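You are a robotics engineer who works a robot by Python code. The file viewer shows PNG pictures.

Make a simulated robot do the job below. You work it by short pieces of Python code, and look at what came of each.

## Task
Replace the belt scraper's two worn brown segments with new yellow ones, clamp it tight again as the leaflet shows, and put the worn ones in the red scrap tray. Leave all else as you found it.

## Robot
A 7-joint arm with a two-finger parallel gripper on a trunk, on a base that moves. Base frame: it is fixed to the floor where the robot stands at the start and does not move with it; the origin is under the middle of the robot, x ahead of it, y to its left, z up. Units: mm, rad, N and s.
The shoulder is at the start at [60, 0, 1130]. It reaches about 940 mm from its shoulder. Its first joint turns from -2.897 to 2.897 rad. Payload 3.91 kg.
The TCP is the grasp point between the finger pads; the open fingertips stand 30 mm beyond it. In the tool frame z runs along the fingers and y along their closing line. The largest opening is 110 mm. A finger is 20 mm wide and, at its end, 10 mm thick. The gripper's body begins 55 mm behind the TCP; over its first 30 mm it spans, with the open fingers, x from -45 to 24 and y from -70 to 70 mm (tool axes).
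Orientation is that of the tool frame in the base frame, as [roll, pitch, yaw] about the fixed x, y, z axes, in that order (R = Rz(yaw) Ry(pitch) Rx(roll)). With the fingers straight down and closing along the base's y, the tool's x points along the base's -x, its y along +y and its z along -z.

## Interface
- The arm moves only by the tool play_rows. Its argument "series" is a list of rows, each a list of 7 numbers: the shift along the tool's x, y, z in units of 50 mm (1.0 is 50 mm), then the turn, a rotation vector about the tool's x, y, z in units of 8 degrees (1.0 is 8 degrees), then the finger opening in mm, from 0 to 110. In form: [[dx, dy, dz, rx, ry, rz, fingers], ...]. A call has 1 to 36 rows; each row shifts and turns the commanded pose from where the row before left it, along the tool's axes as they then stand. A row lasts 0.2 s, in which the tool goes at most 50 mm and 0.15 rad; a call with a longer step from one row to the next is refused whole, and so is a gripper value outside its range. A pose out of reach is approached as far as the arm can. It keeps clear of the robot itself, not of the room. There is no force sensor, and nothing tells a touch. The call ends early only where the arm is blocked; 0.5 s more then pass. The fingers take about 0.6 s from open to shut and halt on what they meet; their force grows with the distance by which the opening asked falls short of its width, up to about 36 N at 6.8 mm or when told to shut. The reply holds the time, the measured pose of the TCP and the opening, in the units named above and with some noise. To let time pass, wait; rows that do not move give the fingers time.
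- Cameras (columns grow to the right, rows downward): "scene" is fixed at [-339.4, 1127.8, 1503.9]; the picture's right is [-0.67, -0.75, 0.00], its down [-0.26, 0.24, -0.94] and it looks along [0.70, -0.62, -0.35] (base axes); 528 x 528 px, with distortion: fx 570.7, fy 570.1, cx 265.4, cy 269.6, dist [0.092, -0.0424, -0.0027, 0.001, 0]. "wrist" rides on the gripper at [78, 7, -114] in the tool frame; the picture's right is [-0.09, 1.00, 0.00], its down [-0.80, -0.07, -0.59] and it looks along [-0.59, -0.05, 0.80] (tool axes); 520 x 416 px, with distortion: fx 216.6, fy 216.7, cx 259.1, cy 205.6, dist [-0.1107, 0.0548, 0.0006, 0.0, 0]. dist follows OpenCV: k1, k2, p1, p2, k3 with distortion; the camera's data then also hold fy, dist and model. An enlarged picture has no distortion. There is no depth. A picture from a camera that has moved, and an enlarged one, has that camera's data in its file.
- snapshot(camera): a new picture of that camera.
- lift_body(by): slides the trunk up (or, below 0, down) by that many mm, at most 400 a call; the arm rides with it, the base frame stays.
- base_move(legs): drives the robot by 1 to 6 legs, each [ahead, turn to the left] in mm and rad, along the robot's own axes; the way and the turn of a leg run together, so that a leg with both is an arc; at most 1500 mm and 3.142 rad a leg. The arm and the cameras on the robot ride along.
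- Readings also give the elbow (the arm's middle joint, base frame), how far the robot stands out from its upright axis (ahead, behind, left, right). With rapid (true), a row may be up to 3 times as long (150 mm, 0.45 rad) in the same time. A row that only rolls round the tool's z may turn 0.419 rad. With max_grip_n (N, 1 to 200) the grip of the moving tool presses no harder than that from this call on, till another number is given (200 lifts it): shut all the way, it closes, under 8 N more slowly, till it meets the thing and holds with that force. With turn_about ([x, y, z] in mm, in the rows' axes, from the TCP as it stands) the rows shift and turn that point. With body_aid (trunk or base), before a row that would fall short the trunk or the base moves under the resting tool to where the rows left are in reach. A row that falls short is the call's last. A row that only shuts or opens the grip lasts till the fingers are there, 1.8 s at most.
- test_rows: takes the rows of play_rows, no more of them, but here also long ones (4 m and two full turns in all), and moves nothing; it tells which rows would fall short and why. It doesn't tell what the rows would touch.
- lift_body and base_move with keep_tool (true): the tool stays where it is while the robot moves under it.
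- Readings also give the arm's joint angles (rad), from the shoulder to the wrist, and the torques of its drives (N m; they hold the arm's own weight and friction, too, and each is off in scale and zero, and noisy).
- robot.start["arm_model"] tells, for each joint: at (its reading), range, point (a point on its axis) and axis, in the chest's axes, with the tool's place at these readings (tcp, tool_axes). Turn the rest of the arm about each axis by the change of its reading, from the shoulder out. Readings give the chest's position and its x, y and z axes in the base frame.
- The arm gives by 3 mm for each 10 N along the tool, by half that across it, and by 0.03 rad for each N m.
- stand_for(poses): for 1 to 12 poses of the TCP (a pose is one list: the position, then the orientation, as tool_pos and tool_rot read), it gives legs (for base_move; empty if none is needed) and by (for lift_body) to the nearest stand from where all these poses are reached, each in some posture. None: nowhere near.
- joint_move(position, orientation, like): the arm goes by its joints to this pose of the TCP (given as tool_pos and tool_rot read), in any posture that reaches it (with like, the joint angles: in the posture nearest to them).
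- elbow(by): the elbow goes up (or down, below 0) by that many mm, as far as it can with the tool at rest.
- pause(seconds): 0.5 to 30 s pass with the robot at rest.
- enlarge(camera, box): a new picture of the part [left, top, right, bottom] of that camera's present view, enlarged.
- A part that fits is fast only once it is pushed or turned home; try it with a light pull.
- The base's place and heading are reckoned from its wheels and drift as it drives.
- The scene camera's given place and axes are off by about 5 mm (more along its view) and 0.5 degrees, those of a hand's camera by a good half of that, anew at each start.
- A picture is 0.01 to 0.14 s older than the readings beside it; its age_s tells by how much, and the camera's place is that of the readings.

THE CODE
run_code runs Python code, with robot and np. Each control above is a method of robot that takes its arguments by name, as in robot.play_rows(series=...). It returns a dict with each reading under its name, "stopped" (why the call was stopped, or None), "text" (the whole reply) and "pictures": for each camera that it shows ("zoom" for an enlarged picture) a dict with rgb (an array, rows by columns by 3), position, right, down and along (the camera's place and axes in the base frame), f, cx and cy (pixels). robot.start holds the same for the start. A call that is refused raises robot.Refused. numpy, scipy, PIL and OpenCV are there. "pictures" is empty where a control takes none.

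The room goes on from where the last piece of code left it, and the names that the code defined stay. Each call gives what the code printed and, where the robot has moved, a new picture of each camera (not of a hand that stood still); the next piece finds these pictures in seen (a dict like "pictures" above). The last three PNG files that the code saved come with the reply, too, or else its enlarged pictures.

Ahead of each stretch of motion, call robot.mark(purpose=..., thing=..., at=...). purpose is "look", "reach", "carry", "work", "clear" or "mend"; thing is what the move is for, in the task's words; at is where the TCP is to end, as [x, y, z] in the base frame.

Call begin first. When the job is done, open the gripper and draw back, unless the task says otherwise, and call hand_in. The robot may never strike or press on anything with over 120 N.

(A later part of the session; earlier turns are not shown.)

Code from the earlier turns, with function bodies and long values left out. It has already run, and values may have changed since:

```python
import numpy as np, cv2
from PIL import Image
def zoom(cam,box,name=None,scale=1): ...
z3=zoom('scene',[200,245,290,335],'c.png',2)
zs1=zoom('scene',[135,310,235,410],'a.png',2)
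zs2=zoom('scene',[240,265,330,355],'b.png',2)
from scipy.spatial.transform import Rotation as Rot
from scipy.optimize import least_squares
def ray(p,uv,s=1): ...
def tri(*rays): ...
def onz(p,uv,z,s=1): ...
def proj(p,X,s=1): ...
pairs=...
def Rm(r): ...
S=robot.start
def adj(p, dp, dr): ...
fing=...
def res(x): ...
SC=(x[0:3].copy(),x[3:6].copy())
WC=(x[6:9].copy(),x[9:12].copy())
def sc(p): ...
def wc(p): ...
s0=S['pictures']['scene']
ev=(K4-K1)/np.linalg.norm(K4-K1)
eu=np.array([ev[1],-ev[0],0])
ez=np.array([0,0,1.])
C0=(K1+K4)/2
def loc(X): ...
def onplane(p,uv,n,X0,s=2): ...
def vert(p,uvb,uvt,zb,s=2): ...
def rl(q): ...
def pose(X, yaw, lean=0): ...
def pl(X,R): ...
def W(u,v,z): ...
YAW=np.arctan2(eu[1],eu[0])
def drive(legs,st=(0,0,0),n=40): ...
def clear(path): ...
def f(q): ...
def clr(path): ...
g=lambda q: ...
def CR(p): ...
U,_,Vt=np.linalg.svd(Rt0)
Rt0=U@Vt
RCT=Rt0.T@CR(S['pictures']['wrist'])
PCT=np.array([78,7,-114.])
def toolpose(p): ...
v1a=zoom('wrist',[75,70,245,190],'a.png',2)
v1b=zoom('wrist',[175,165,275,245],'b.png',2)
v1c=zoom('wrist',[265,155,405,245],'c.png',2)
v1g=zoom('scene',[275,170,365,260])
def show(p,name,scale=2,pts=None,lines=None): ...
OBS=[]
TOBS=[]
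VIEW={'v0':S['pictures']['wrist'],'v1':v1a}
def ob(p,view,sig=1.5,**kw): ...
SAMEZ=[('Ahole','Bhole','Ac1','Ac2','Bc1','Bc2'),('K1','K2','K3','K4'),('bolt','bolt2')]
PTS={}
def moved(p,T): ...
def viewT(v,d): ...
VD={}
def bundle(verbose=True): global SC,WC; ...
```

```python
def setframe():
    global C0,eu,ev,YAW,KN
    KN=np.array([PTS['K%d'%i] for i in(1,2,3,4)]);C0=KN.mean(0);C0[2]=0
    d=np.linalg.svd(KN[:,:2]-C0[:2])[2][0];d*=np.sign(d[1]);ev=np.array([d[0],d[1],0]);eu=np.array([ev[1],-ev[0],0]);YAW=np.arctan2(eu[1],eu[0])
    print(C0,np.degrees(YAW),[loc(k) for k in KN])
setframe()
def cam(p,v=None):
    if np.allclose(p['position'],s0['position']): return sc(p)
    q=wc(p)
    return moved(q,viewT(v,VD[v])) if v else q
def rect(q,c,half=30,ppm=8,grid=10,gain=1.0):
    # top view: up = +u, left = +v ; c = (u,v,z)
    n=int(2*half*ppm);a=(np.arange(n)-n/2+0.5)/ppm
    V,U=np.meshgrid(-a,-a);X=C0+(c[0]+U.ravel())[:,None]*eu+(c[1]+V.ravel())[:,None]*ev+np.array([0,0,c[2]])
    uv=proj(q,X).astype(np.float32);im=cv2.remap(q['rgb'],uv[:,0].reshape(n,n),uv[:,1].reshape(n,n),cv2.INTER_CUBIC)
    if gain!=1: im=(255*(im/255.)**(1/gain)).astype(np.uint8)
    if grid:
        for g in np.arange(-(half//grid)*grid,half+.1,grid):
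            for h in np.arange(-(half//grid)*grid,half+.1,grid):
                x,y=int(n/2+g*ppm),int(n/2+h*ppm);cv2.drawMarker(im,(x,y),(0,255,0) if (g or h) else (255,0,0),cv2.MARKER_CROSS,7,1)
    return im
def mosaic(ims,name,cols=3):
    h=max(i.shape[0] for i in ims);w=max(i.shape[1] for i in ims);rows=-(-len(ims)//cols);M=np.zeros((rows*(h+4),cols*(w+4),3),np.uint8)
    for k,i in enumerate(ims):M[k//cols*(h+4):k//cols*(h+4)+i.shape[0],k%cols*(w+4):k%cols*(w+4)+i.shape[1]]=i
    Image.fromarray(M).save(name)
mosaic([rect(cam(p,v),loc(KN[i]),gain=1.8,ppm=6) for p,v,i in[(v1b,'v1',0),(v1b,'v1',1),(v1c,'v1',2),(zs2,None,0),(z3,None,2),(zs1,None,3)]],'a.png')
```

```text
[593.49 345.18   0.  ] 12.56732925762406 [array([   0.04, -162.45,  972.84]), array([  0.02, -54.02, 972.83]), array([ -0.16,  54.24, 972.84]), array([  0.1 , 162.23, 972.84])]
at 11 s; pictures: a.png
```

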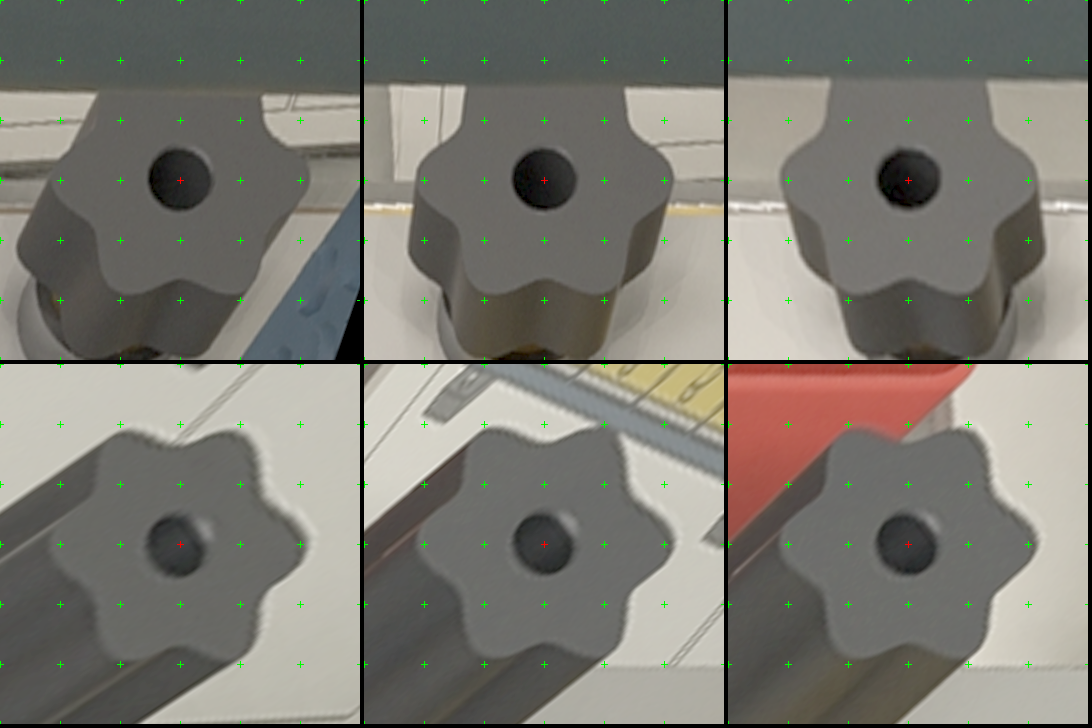

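```python
D=np.pi/180
# state: x,y,z (base), yaw (base, continuous), lean
def st(u,v,z,yaw=0,lean=0): return np.r_[W(u,v,z),YAW+yaw*D,lean*D]
def PR(s): return pose(s[:3],s[3],s[4])
def lst(s): return np.r_[loc(s[:3]),(s[3]-YAW)/D,s[4]/D]
CMD=np.array([399.1,296.0,1173.0,0.206,0.]);GR=110.
CP,CRm=PR(CMD)
def dense(ways,blend):
    pts=[ways[0]]
    for i in range(1,len(ways)-1):
        a,b,c=ways[i-1:i+2];la=np.linalg.norm((b-a)[:3])+1e-9;lc=np.linalg.norm((c-b)[:3])+1e-9
        bl=blend[i-1] if hasattr(blend,'__len__') else blend
        p0=b+(a-b)*min(bl/la,0.5);p1=b+(c-b)*min(bl/lc,0.5)
        pts+= [(1-t)**2*p0+2*t*(1-t)*b+t*t*p1 for t in np.linspace(0,1,12)]
    pts.append(ways[-1]);out=[]
    for a,b in zip(pts[:-1],pts[1:]): out+=[a+(b-a)*t for t in np.linspace(0,1,30,endpoint=False)]
    return np.array(out+[pts[-1]])
def path(ways,v=40,w=0.14,blend=30,v0=8,v1=6,start=None,g0=None,acc=14):
    # ways: (state,grip); v mm per row, w rad per row, v0/v1 speeds at the ends
    A=dense([np.r_[CMD if start is None else start,GR if g0 is None else g0]]+[np.r_[s,g] for s,g in ways],blend)
    d=np.diff(A,axis=0);ds=np.maximum(np.linalg.norm(d[:,:3],axis=1),np.linalg.norm(d[:,3:5],axis=1)*v/w)+1e-9
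    s=np.r_[0,np.cumsum(ds)];sm=(s[1:]+s[:-1])/2
    sp=np.minimum(v,np.minimum(np.sqrt(v0**2+2*acc*sm),np.sqrt(v1**2+2*acc*0.6*(s[-1]-sm))))
    t=np.r_[0,np.cumsum(ds/sp)];n=max(1,int(np.ceil(t[-1])))
    return [np.array([np.interp(k*t[-1]/n,t,A[:,j]) for j in range(6)]) for k in range(1,n+1)]
def torows(seq):
    P,R=CP,CRm;rows=[]
    for s in seq:
        P2,R2=PR(s);d=R.T@(P2-P)/50;r=Rot.from_matrix(R.T@R2).as_rotvec()/(8*D)
        d[np.abs(d)<1e-7]=0;r[np.abs(r)<1e-7]=0
        rows.append([*map(float,d),*map(float,r),float(np.clip(s[5],0,110))]);P,R=P2,R2
    return rows
LOG=[]
def report(r):
    P=np.array(r['tool_pos']);R=Rm(r['tool_rot']);e=P-CP;er=Rot.from_matrix(R@CRm.T).as_rotvec()*1000
    B=np.stack([eu,ev,ez]);out=f"t={r['time']} cmd {lst(CMD)} err {B@e} rot {B@er}"
    if 'wrist' in r.get('pictures',{}):
        P2,R2=toolpose(r['pictures']['wrist']);out+=f" | cam {B@(P2-CP)} {B@Rot.from_matrix(R2@CRm.T).as_rotvec()*1000}"
    print(out);print('   grip',r['gripper_width'],'q',r['joint angles'],'tq',r['joint torques'],'trunk',r['trunk travel left (down, up)'][1],'STOP '+str(r['stopped']) if r['stopped'] else '')
def play(seq,quiet=False,**kw):
    global CMD,GR,CP,CRm,LAST
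    assert len(seq)<=36,len(seq)
    rows=torows(seq)
    if any(np.linalg.norm(x[3:6])*8*D>0.1499 and (np.abs(x[:5]).max()>0 or abs(x[5])*8*D>0.418) for x in rows): kw.setdefault('rapid',True)
    r=robot.play_rows(series=rows,**kw);CMD=np.array(seq[-1][:5]);GR=seq[-1][5];CP,CRm=PR(CMD);LAST=r;LOG.append((CMD.copy(),GR,{k:v for k,v in r.items() if k!='pictures'}))
    if not quiet or r['stopped']: report(r)
    if r['stopped']: print(r['text']);raise RuntimeError('stopped')
    return r
def test(seq): print(robot.test_rows(series=torows(seq))['text'])
def mark(purpose,thing,s): robot.mark(purpose=purpose,thing=thing,at=[round(float(x),1) for x in s[:3]])
print(lst(CMD))
tgt=st(0,162.3,1035,-150)
seq=path([(st(-20,150,1075,-135),62),(tgt,58)],w=0.28,blend=40)
print(len(seq));test(seq)
```

```text
[-200.44   -5.7  1173.     -0.76    0.  ]
13
every row is in reach
at 11 s; pictures: scene, wrist
```

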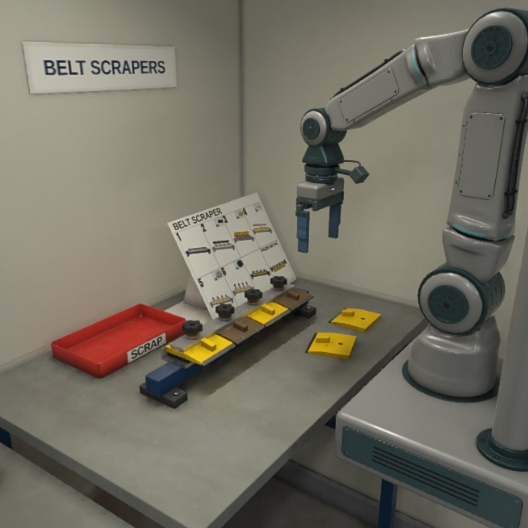

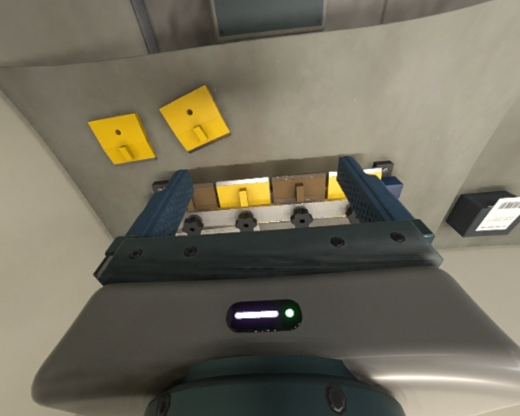

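```python
mark('reach','left star knob',tgt)
r=play(seq)
def zat(X,half=45,name=None,camera='wrist'):
    p=robot.snapshot(camera=camera)['pictures'][camera];u,v=proj(cam(p),X)[0];Wd,H=(520,416) if camera=='wrist' else (528,528)
    hv=half*H/Wd;u=np.clip(u,half,Wd-half);v=np.clip(v,hv,H-hv)
    z=zoom(camera,[int(u-half),int(v-hv),int(u+half),int(v+hv)])
    if name: show(z,name,pts=proj(cam(z),X,2))
    return z
v2a=zat(KN[3],name='a.png');v2b=zat(KN[2],60,name='b.png')
v2g=zat(CP,50,'c.png','scene')
```

```text
t=14.7 cmd [  -0.   162.3 1035.  -150.     0. ] err [-1.23  0.8   1.1 ] rot [ 0.51  0.3  -2.94]
   grip 58.0 q [-0.375, 0.552, -0.202, 1.721, 0.136, 0.883, 2.723] tq [0.39, -19.27, -0.23, -6.41, 0.0, -0.13, -0.09] trunk 35.0
at 15 s; pictures: scene, wrist, a.png, b.png, c.png
```

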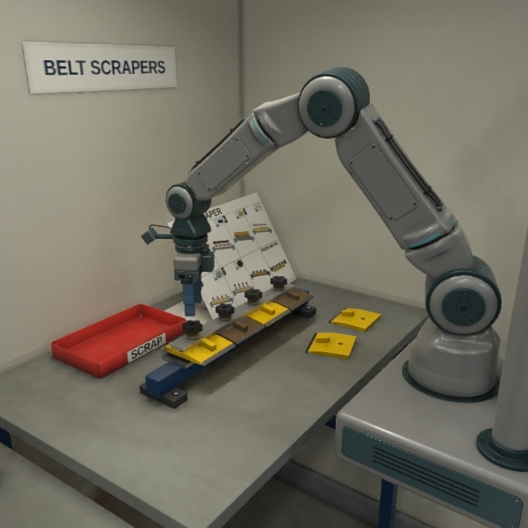

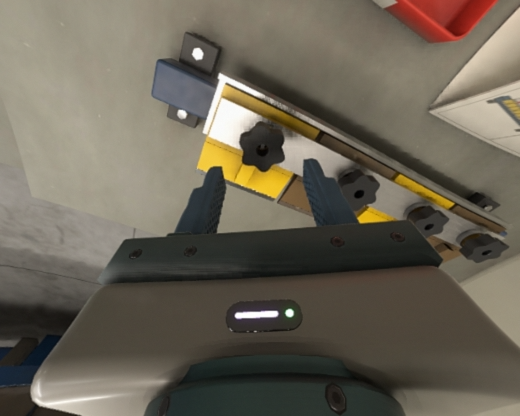

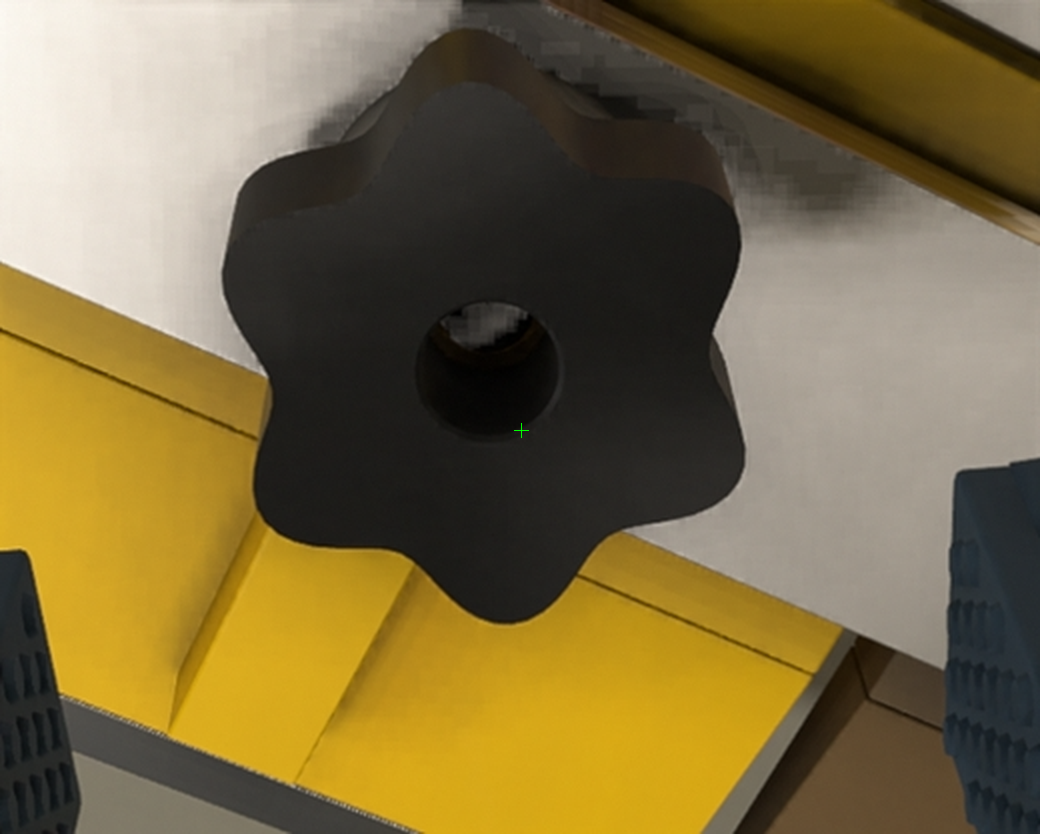

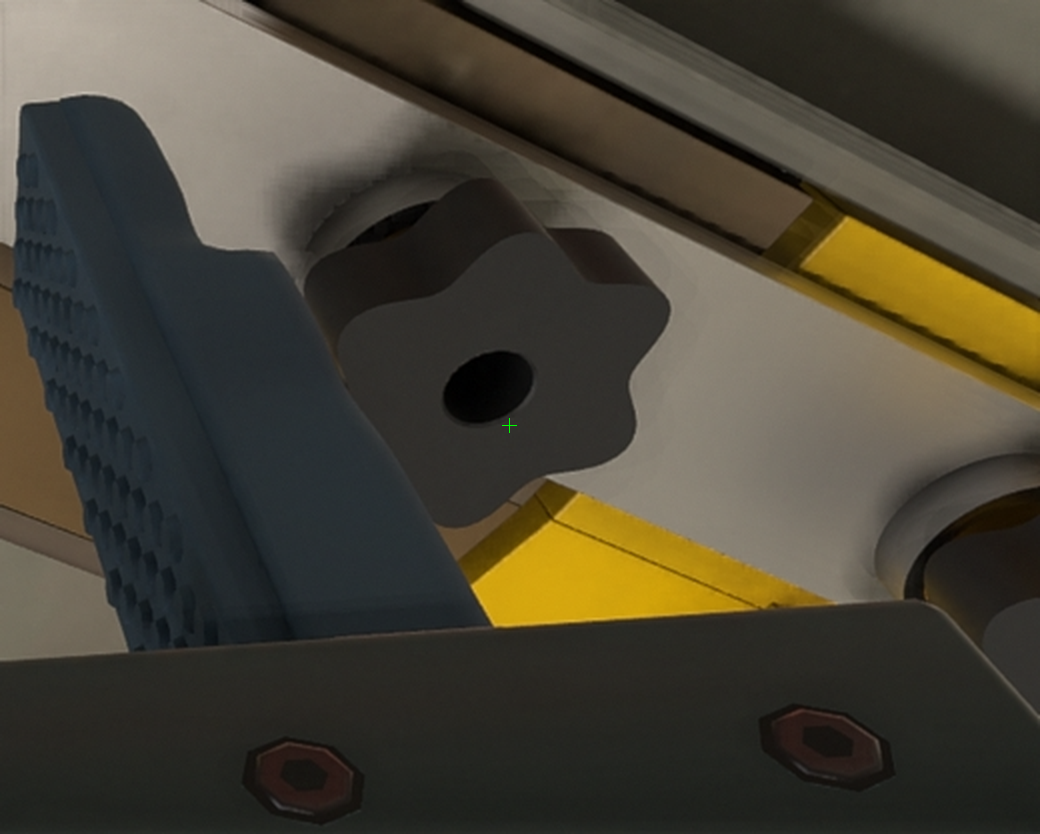

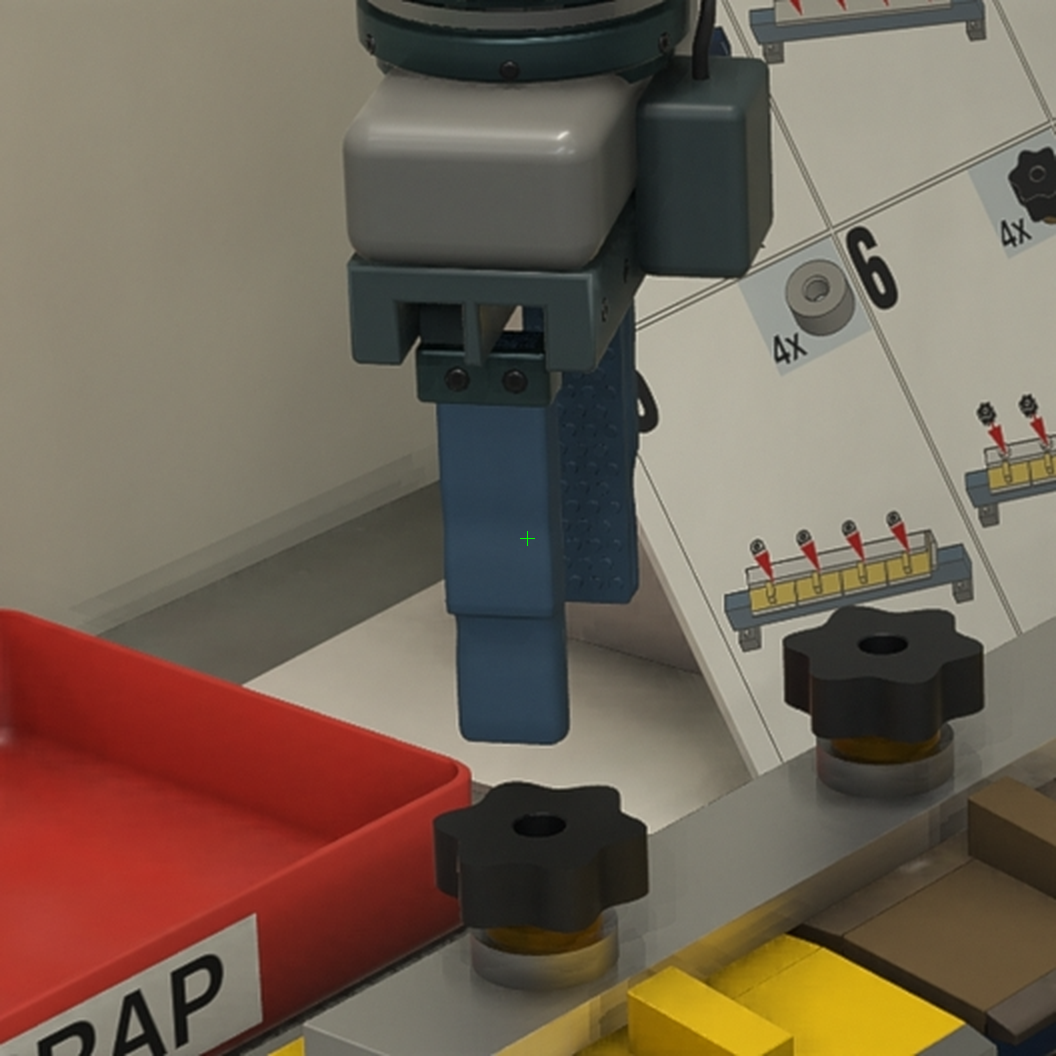

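```python
v2c=zoom('wrist',[400,180,520,276]);show(v2c,'a.png')
v2d=zoom('wrist',[150,70,250,150]);show(v2d,'b.png')
v2f=zoom('wrist',[195,125,345,245]);show(v2f,'c.png')
VIEW['v2']=v2a
P,R=toolpose(v2a);print(P-CP,Rot.from_matrix(R@CRm.T).as_rotvec()*1000, np.array(LAST['tool_pos'])-CP)
for t in[(10,29,30),(10,-29,30),(-10,29,30),(-10,-29,30)]:print(t,proj(wc(v2f),P+R@t,2),proj(sc(v2g),P+R@t,2))
```

```text
[-1.64  1.73  0.53] [-3.53  0.95 -3.65] [-1.38  0.51  1.1 ]
(10, 29, 30) [[740.07 241.62]] [[513.53 618.47]]
(10, -29, 30) [[190.96 286.45]] [[448.04 741.42]]
(-10, 29, 30) [[734.17 406.98]] [[611.49 622.55]]
(-10, -29, 30) [[224.24 445.65]] [[550.48 745.88]]
at 15 s; pictures: a.png, b.png, c.png
```

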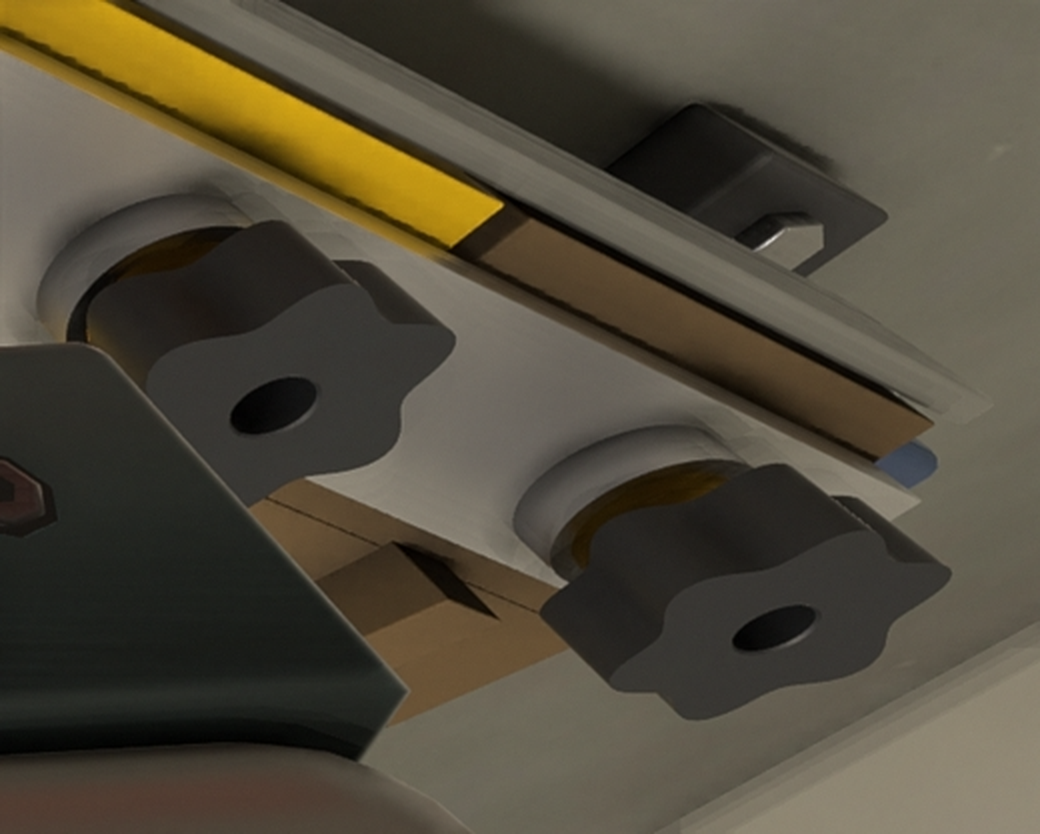

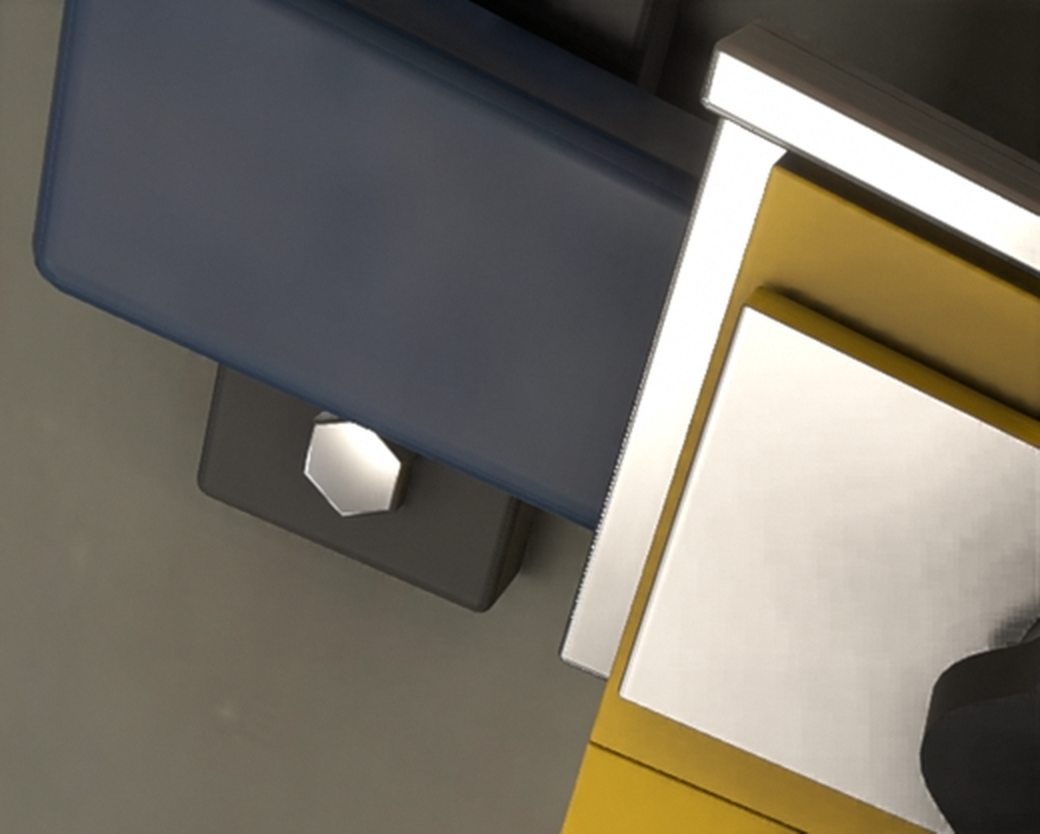

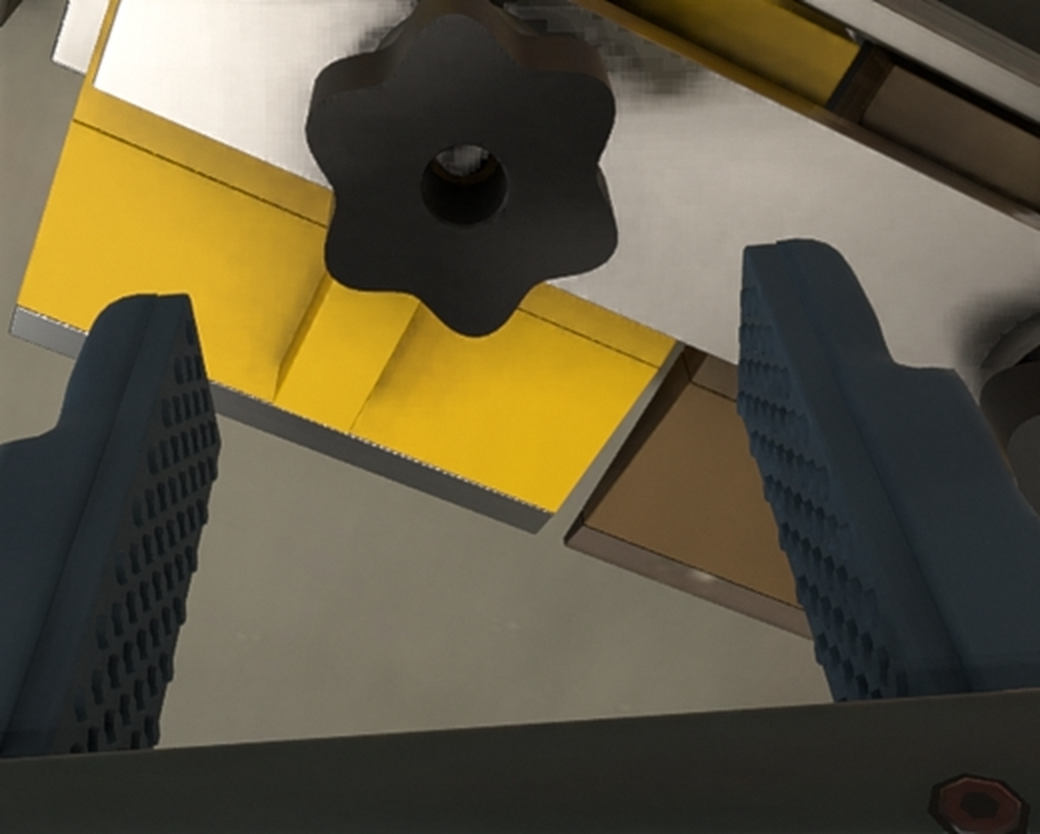

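```python
ob(v2a,'v2',2,K4=(490,371));ob(v2b,'v2',2,K3=(489,387));ob(v2c,'v2',3,K2=(274.5,405),K1=(776,629))
ob(v2d,'v2',2,bolt2=(352.5,468),barB=(747,306),barF=(620,696));ob(zs1,'s',barB=(366,349),barF=(514,403))
SAMEZ.append(('barB','barF'))
TOBS=[(p,c,v,t*np.array([0.93,1,1]),uv,sg) for p,c,v,t,uv,sg in TOBS]
for t,u in [((9.3,29,30),(745,247)),((9.3,-29,30),(189,294)),((-9.3,29,30),(739,403)),((-9.3,-29,30),(220,445))]: TOBS.append((v2f,'w','v2',np.array(t,float),np.array(u,float),4))
TOBS.append((v2g,'s','v2',np.array((-9.3,29,30.)),np.array((630,603.)),4))
bundle();setframe()
```

```text
cost 20.6 SC [  9.54  -0.5  -11.42] [ 0.01  0.42 -0.4 ] WC [-3.5   0.71  2.16] [-0.09  0.2  -0.05] sd [0.35 0.38 0.49] [0.12 0.1  0.11]
v0 [-1.73  1.53  0.3 ] [ 0.8  -0.81  0.41]
v1 [-0.05  0.39 -0.48] [-2.    0.64  0.12]
v2 [ 0.07 -0.38  0.28] [-1.37 -0.26  1.42]
Ac1 [447.81  53.63 852.23] [1.05 0.94 0.7 ]
Ac2 [474.55 -45.49 852.25] [1.27 1.13 0.7 ]
Ahole [489.64  11.69 852.23] [1.16 1.   0.7 ]
Bc1 [384.17 193.45 852.25] [0.77 0.73 0.7 ]
Bc2 [435.47 104.27 852.23] [0.94 0.84 0.7 ]
Bhole [435.41 163.56 852.24] [0.83 0.74 0.7 ]
K1 [631.62 186.64 968.92] [0.81 0.71 0.64]
K2 [607.54 293.55 968.89] [0.59 0.54 0.63]
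K3 [583.38 400.37 968.9 ] [0.45 0.46 0.63]
K4 [559.48 506.84 968.92] [0.45 0.43 0.63]
barB [567.82 559.03 939.27] [0.52 0.5  0.69]
barF [529.61 550.39 939.31] [0.53 0.48 0.68]
bolt [616.93  86.39 863.98] [1.06 0.88 0.8 ]
bolt2 [503.66 590.92 864.02] [0.62 0.56 0.79]
tcorner [ 410.76 -188.53  840.91] [1.85 1.9  1.46]
[('sv0', '[  9.3 -55.   30. ]', [-3.0, 1.3]), ('sv1', '[ -9.3 -55.   30. ]', [4.5, -2.1]), ('sv1', '[ 9.3 55.  30. ]', [2.0, -6.5]), ('wv2', '[ 9.3 29.  30. ]', [-5.5, 2.0]), ('wv2', '[  9.3 -29.   30. ]', [4.2, -1.7]), ('wv2', '[-9.3 29.  30. ]', [-5.3, -0.5]), ('wv2', '[ -9.3 -29.   30. ]', [3.5, -4.7]), ('sv2', '[-9.3 29.  30. ]', [-4.0, 0.2])]
[595.51 346.85   0.  ] 12.701267227704243 [array([   0.01, -164.23,  968.92]), array([  0.02, -54.64, 968.89]), array([ -0.06,  54.87, 968.9 ]), array([  0.03, 164.  , 968.92])]
at 15 s; pictures: none, as the robot has not moved
```

```python
CMD[:3]+=[-1.3,1.0,0.8];CMD[3]+=-0.003;CP,CRm=PR(CMD)
VS=[-164.2,-54.7,54.8,164.1];ZK=981.5
tgt=st(0,VS[3],ZK,-150)
mark('reach','left star knob',tgt)
seq=path([(st(0,VS[3],1012,-150),56),(tgt,54)],v=20,blend=8)
seq+=[np.r_[tgt,0]]
r=play(seq)
z=zat(KN[3],60,'a.png');z=zat(KN[3],45,'b.png','scene')
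```

```text
t=16.9 cmd [   0.   164.1  981.5 -150.     0. ] err [-0.19 -0.71 -0.9 ] rot [-0.99  2.89  4.72]
   grip 38.6 q [-0.365, 0.646, -0.188, 1.742, 0.164, 0.773, 2.693] tq [0.25, -21.69, -0.23, -7.06, 0.1, 0.0, -0.05] trunk 35.0
at 17 s; pictures: scene, wrist, a.png, b.png
```

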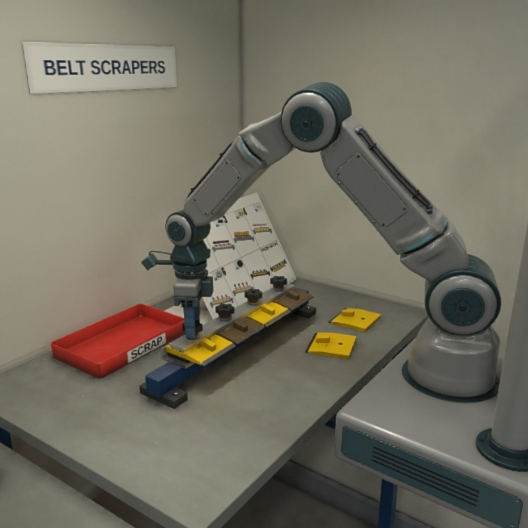

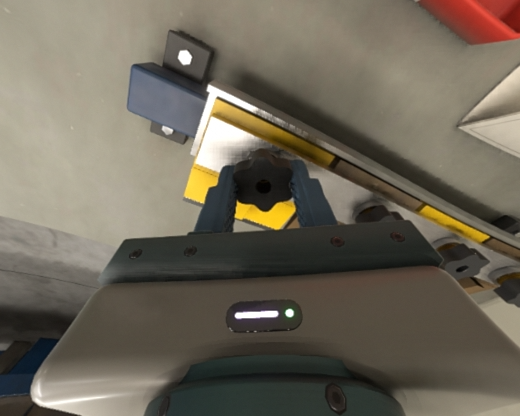

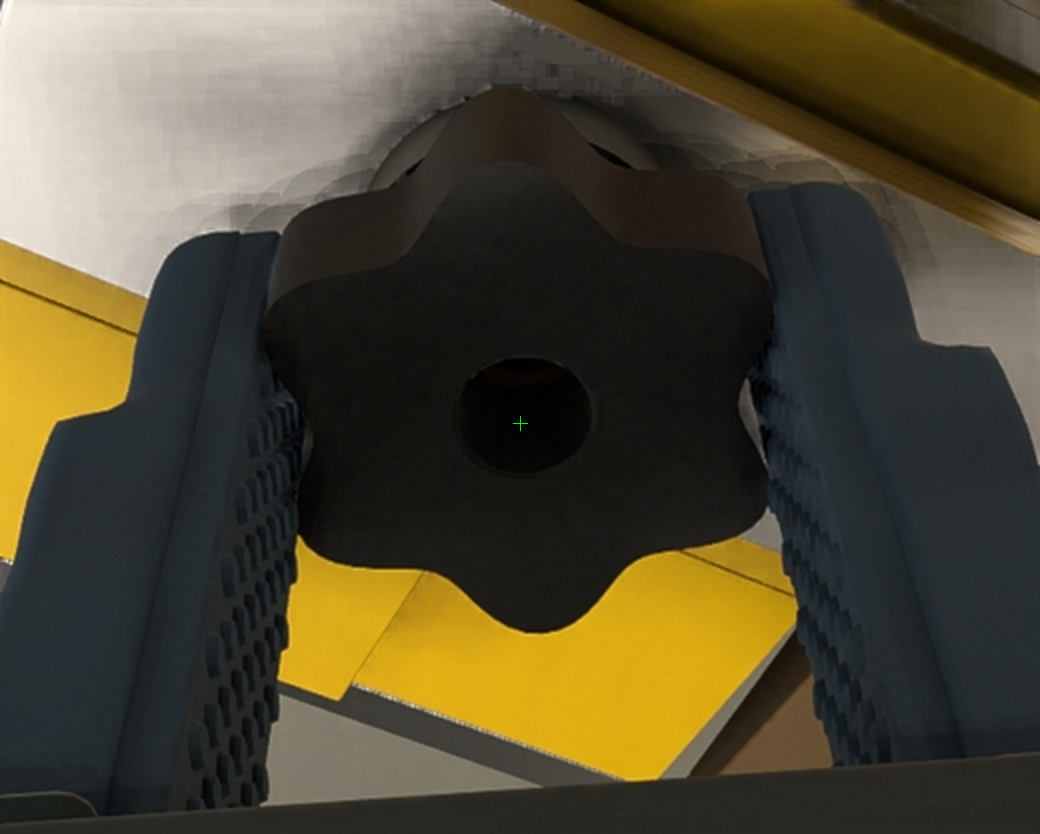

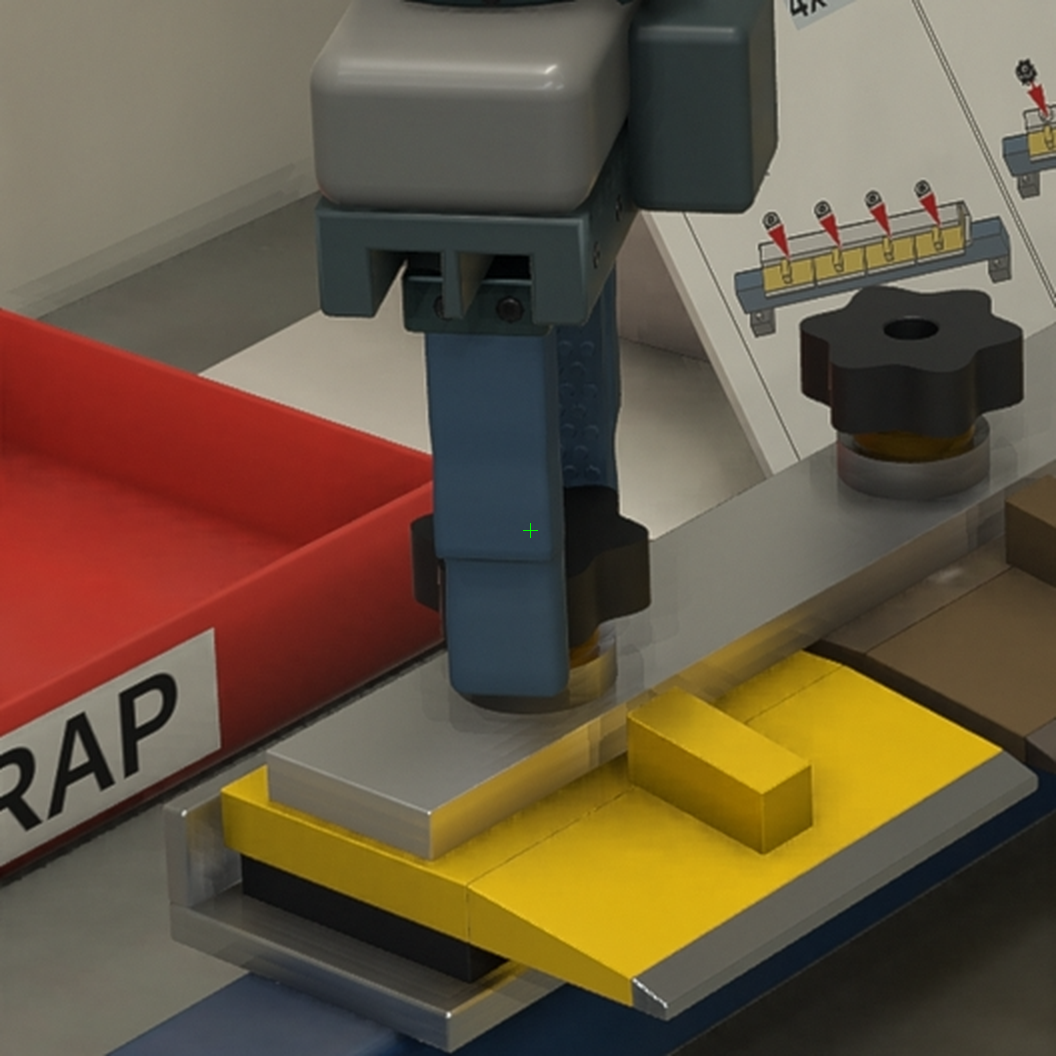

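```python
v3a=zat(KN[3],60);VIEW['v3']=v3a;ob(v3a,'v3',2,K4=(525,417))
def stroke(dyaw,dz=0,g=0,wmax=0.40,w0=0.12,w1=0.15,start=None,acc=0.035):
    s0_=np.array(CMD if start is None else start);A=abs(dyaw)*D;s=np.linspace(0,A,400);sm=(s[1:]+s[:-1])/2
    sp=np.minimum(wmax,np.minimum(np.sqrt(w0**2+2*acc*sm),np.sqrt(w1**2+2*acc*(A-sm))));t=np.r_[0,np.cumsum(np.diff(s)/sp)];n=int(np.ceil(t[-1]))
    fr=np.interp(np.arange(1,n+1)*t[-1]/n,t,s)/A
    return [np.r_[s0_+np.array([0,0,dz*f,dyaw*D*f,0]),g] for f in fr]
seq=stroke(300,w0=0.05,wmax=0.36)
print(len(seq));mark('work','left star knob',seq[-1])
r=play(seq)
za_=zat(KN[3],60,'a.png');zb2=zat(KN[3],45,'b.png','scene')
```

```text
21
t=21.5 cmd [  0.  164.1 981.5 150.    0. ] err [-0.81 -0.26 -0.5 ] rot [4.23 2.19 9.91]
   grip 38.6 q [0.459, 0.918, 1.025, 1.742, -0.906, 1.033, -1.74] tq [2.21, -20.37, 7.53, -6.1, -0.68, 0.02, -0.09] trunk 35.0
at 21 s; pictures: scene, wrist, a.png, b.png
```

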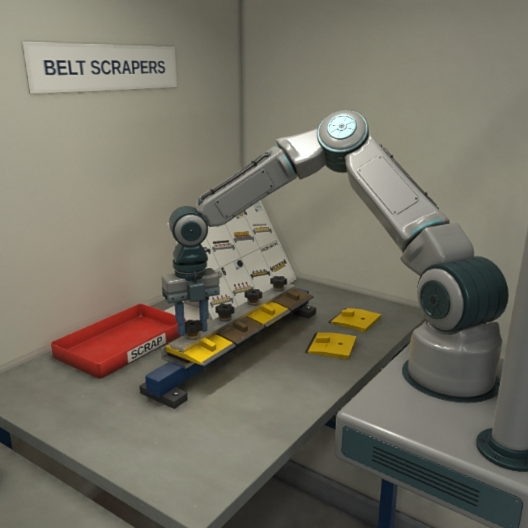

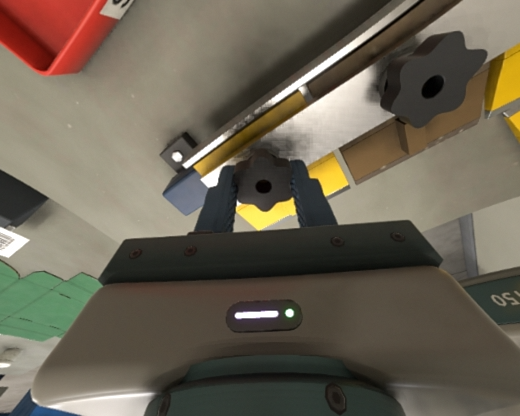

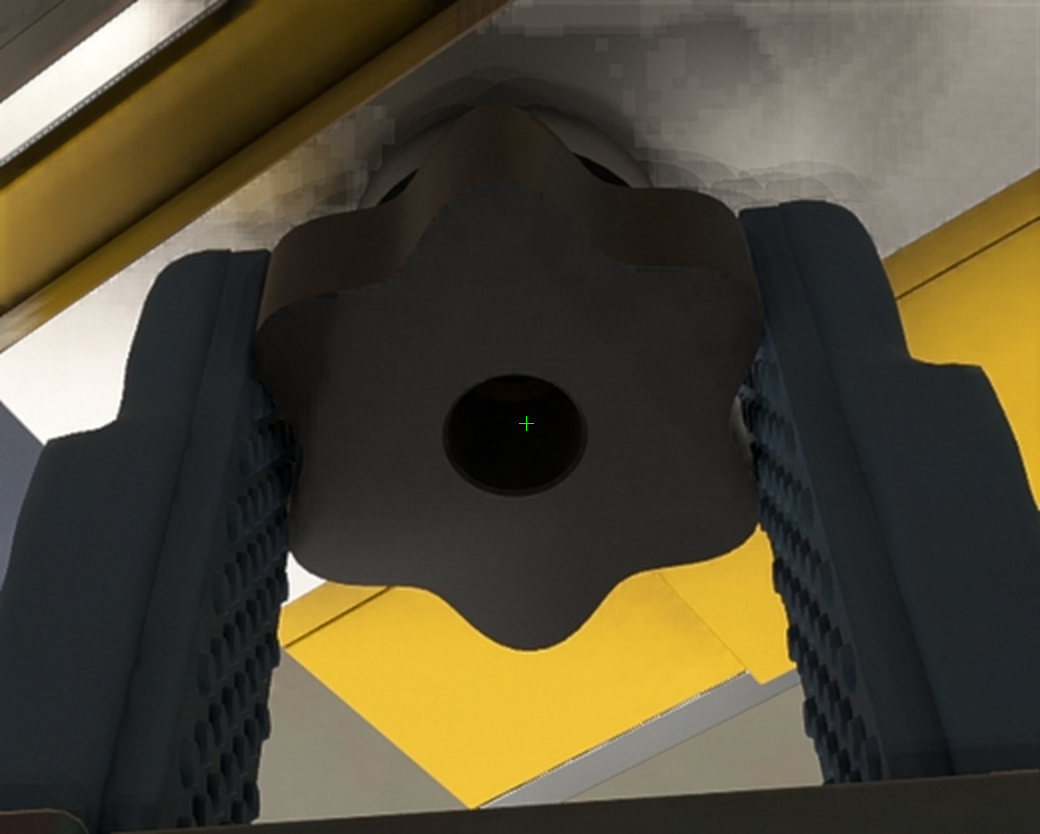

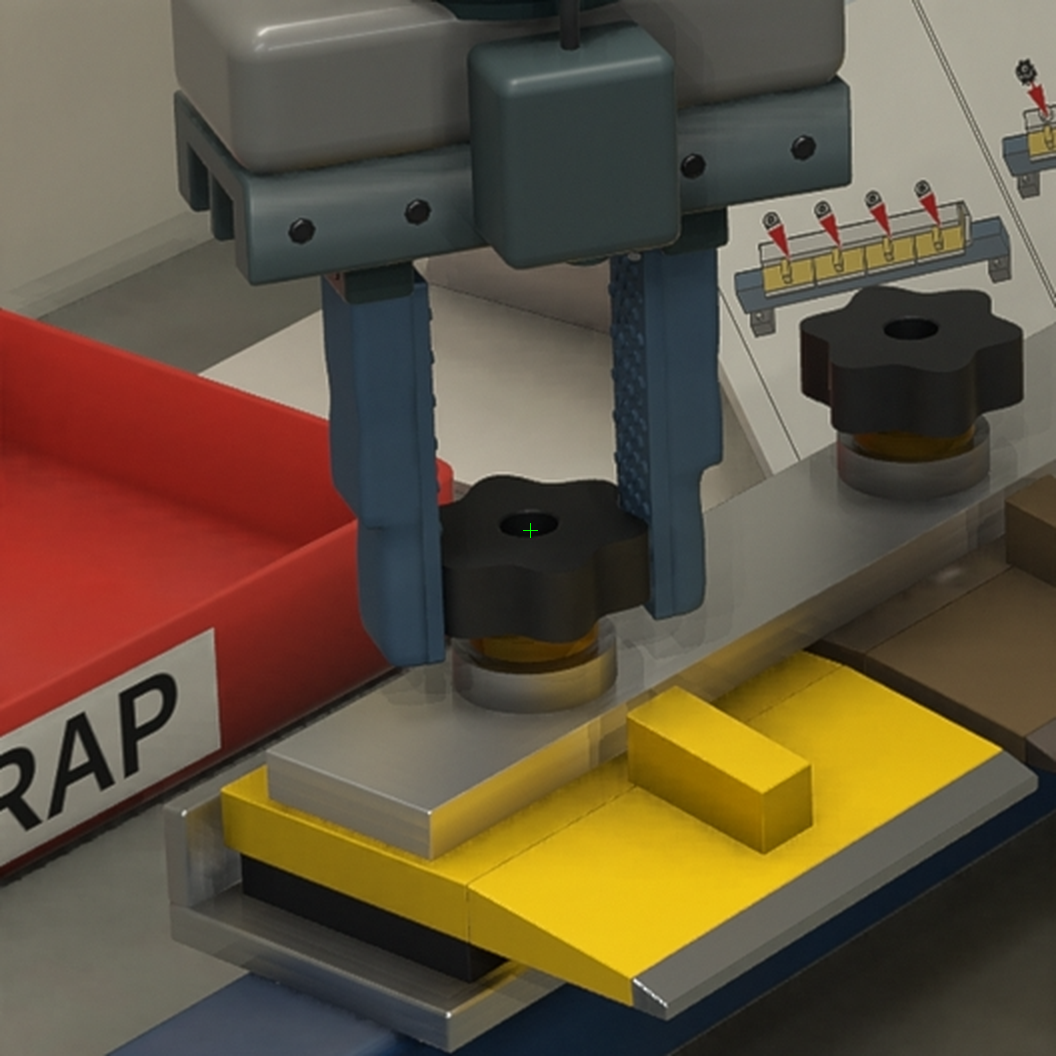

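```python
PITCH=1.5;BIAS=1.5
def hold(g,s=None): return [np.r_[(CMD if s is None else s)[:5],g]]
def sview(i,z=985,half=40):
    u,v=proj(sc(s0),W(0,VS[i],z))[0];return zoom('scene',[int(u-half),int(v-half),int(u+half),int(v+half)])
def shift(a,b,X,h=(40,30),rng=30):
    u,v=np.round(proj(sc(a),X)[0]).astype(int);A=a['rgb'].astype(np.float32);B=b['rgb'].astype(np.float32)
    T=A[v-h[1]:v+h[1],u-h[0]:u+h[0]];I=B[v-h[1]-rng:v+h[1]+rng,u-h[0]-rng:u+h[0]+rng]
    m=cv2.matchTemplate(I,T,cv2.TM_CCOEFF_NORMED);y,x=np.unravel_index(m.argmax(),m.shape)
    sub=lambda l,c,r_:0.5*(l-r_)/(l-2*c+r_)
    try: dy=y-rng+sub(m[y-1,x],m[y,x],m[y+1,x]);dx=x-rng+sub(m[y,x-1],m[y,x],m[y,x+1])
    except Exception: dy=y-rng;dx=x-rng
    ppm=np.abs(np.diff(proj(sc(a),[X,X+ez])[:,1]))[0]
    return round(float(-dy/ppm),2),round(float(dx/ppm),2),round(float(m.max()),2)
seq=stroke(60,dz=PITCH+BIAS,w0=0.15,wmax=0.3)
mark('work','left star knob',seq[-1]);r=play(seq)
prev=sview(3)
def unscrew_cycle(bias=BIAS,deg=360):
    seq=hold(53)+stroke(-deg,dz=-BIAS,g=53,wmax=0.41,w0=0.2,w1=0.08,acc=0.06)
    play(seq,quiet=True)
    seq=hold(0)+stroke(deg,dz=PITCH*deg/360+bias,wmax=0.38,w0=0.15,w1=0.15,acc=0.05)
    return play(seq)
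r=unscrew_cycle()
cur=sview(3);print(shift(prev,cur,W(0,VS[3],1030)));prev=cur
show(cur,'a.png');z=zat(KN[3],60,'b.png')
print(LOG[-2][2]['joint angles'])
```

```text
t=23.0 cmd [  0.  164.1 984.5 210.    0. ] err [ 0.26 -1.02 -1.5 ] rot [1.1  5.26 4.72]
   grip 38.6 q [0.532, 1.04, 1.19, 1.742, -1.061, 1.159, -2.691] tq [1.18, -23.31, 11.68, -6.34, -0.39, -0.01, -0.11] trunk 35.0 
t=33.0 cmd [  0.  164.1 986.  210.    0. ] err [-1.09 -0.61 -3.6 ] rot [ 2.25  1.3  -0.28]
   grip 38.3 q [0.538, 1.04, 1.199, 1.745, -1.065, 1.161, -2.683] tq [0.96, -21.96, 11.25, -5.7, -0.4, -0.14, -0.17] trunk 35.0 
(1.79, 0.96, 0.99)
[-0.36, 0.639, -0.183, 1.747, 0.162, 0.768, 2.695]
at 33 s; pictures: scene, wrist, a.png, b.png
```

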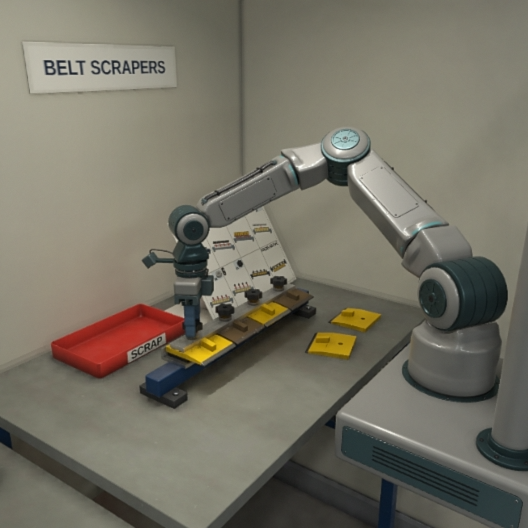

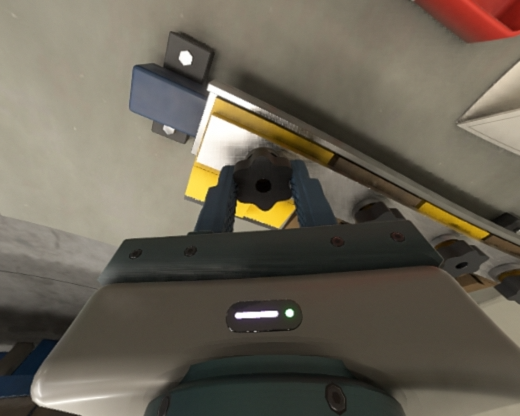

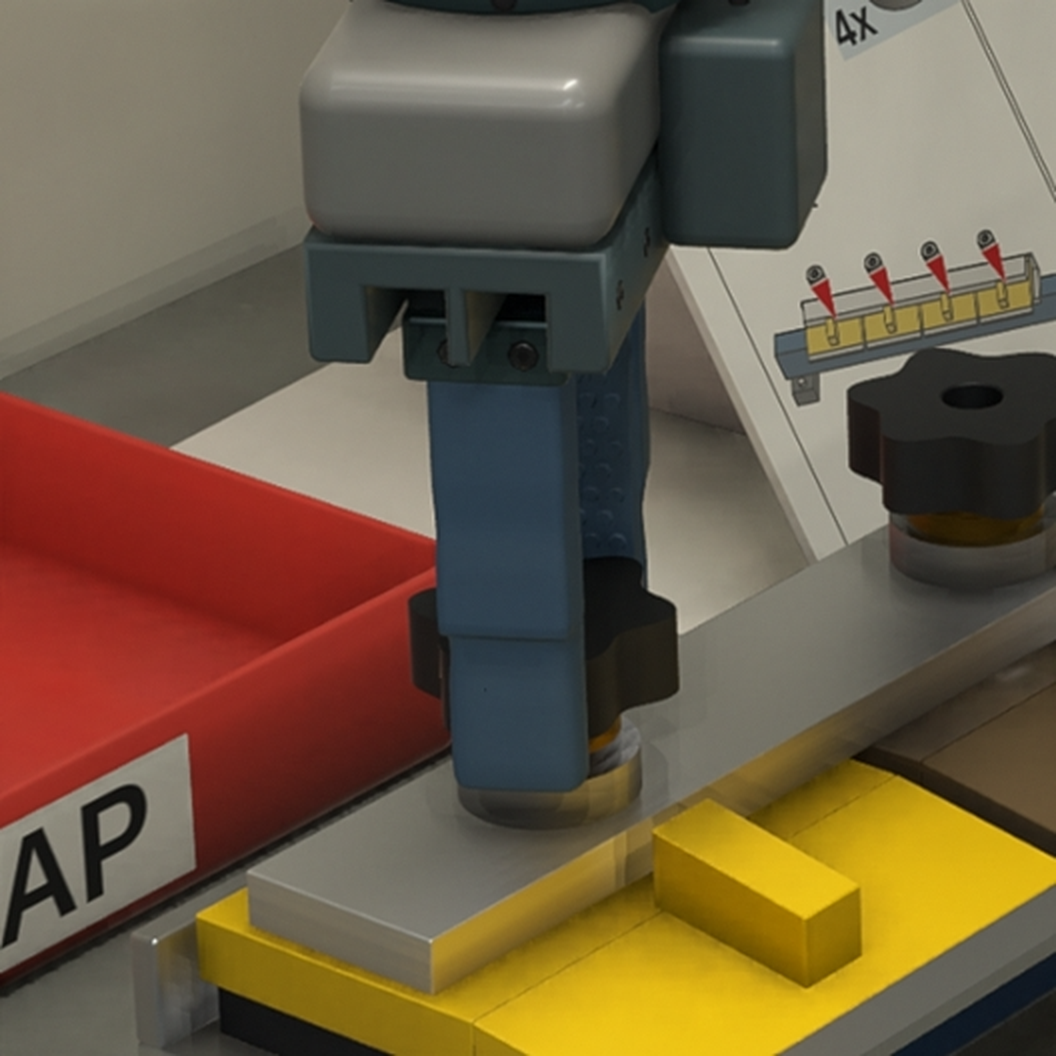

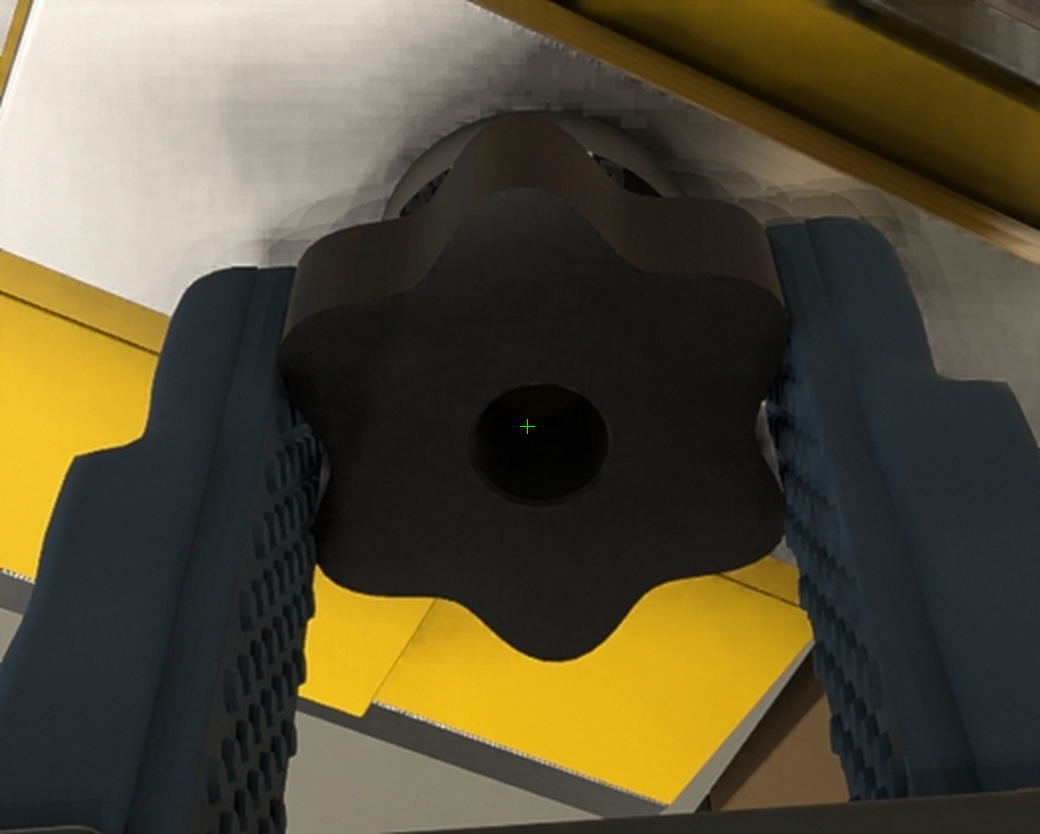

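```python
def lobeX(i,z): 
    e=np.array(s0['right']);return W(0,VS[i],z-9)+17*e
turns=2
while turns<6:
    r=unscrew_cycle();turns+=1
    cur=sview(3);sh=shift(prev,cur,lobeX(3,968.9+1.5*(turns-1)),h=(22,30),rng=16);print(turns,'knob',sh,'hand',shift(prev,cur,W(0,VS[3],1030)));prev=cur
    if sh[0]>2.1 or sh[0]<0.9: break
show(cur,'a.png');z=zat(KN[3],60,'b.png')
```

```text
t=42.5 cmd [  0.  164.1 987.5 210.    0. ] err [-0.19 -0.71 -2.4 ] rot [5.71 3.3  1.72]
   grip 38.5 q [0.541, 1.045, 1.208, 1.742, -1.066, 1.169, -2.688] tq [1.38, -22.06, 10.66, -5.8, -0.43, 0.1, -0.17] trunk 35.0 
3 knob (1.48, -0.02, 0.99) hand (1.7, -0.44, 0.99)
t=52.2 cmd [  0.  164.1 989.  210.    0. ] err [-1.32 -2.1  -2.8 ] rot [ 0.99 -2.89  4.72]
   grip 38.3 q [0.541, 1.044, 1.213, 1.744, -1.073, 1.175, -2.681] tq [1.21, -22.3, 11.08, -5.59, -0.45, -0.26, -0.15] trunk 35.0 
4 knob (1.46, -0.05, 0.99) hand (0.65, -0.05, 0.99)
t=61.9 cmd [  0.  164.1 990.5 210.    0. ] err [ 0.63 -1.61 -1.1 ] rot [-1.88  0.07 -1.28]
   grip 38.3 q [0.539, 1.04, 1.215, 1.738, -1.066, 1.182, -2.681] tq [0.32, -20.33, 9.03, -4.35, -0.1, -0.11, -0.13] trunk 35.0 
5 knob (3.33, -0.1, 0.97) hand (4.11, -1.01, 0.99)
at 62 s; pictures: scene, wrist, a.png, b.png
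```

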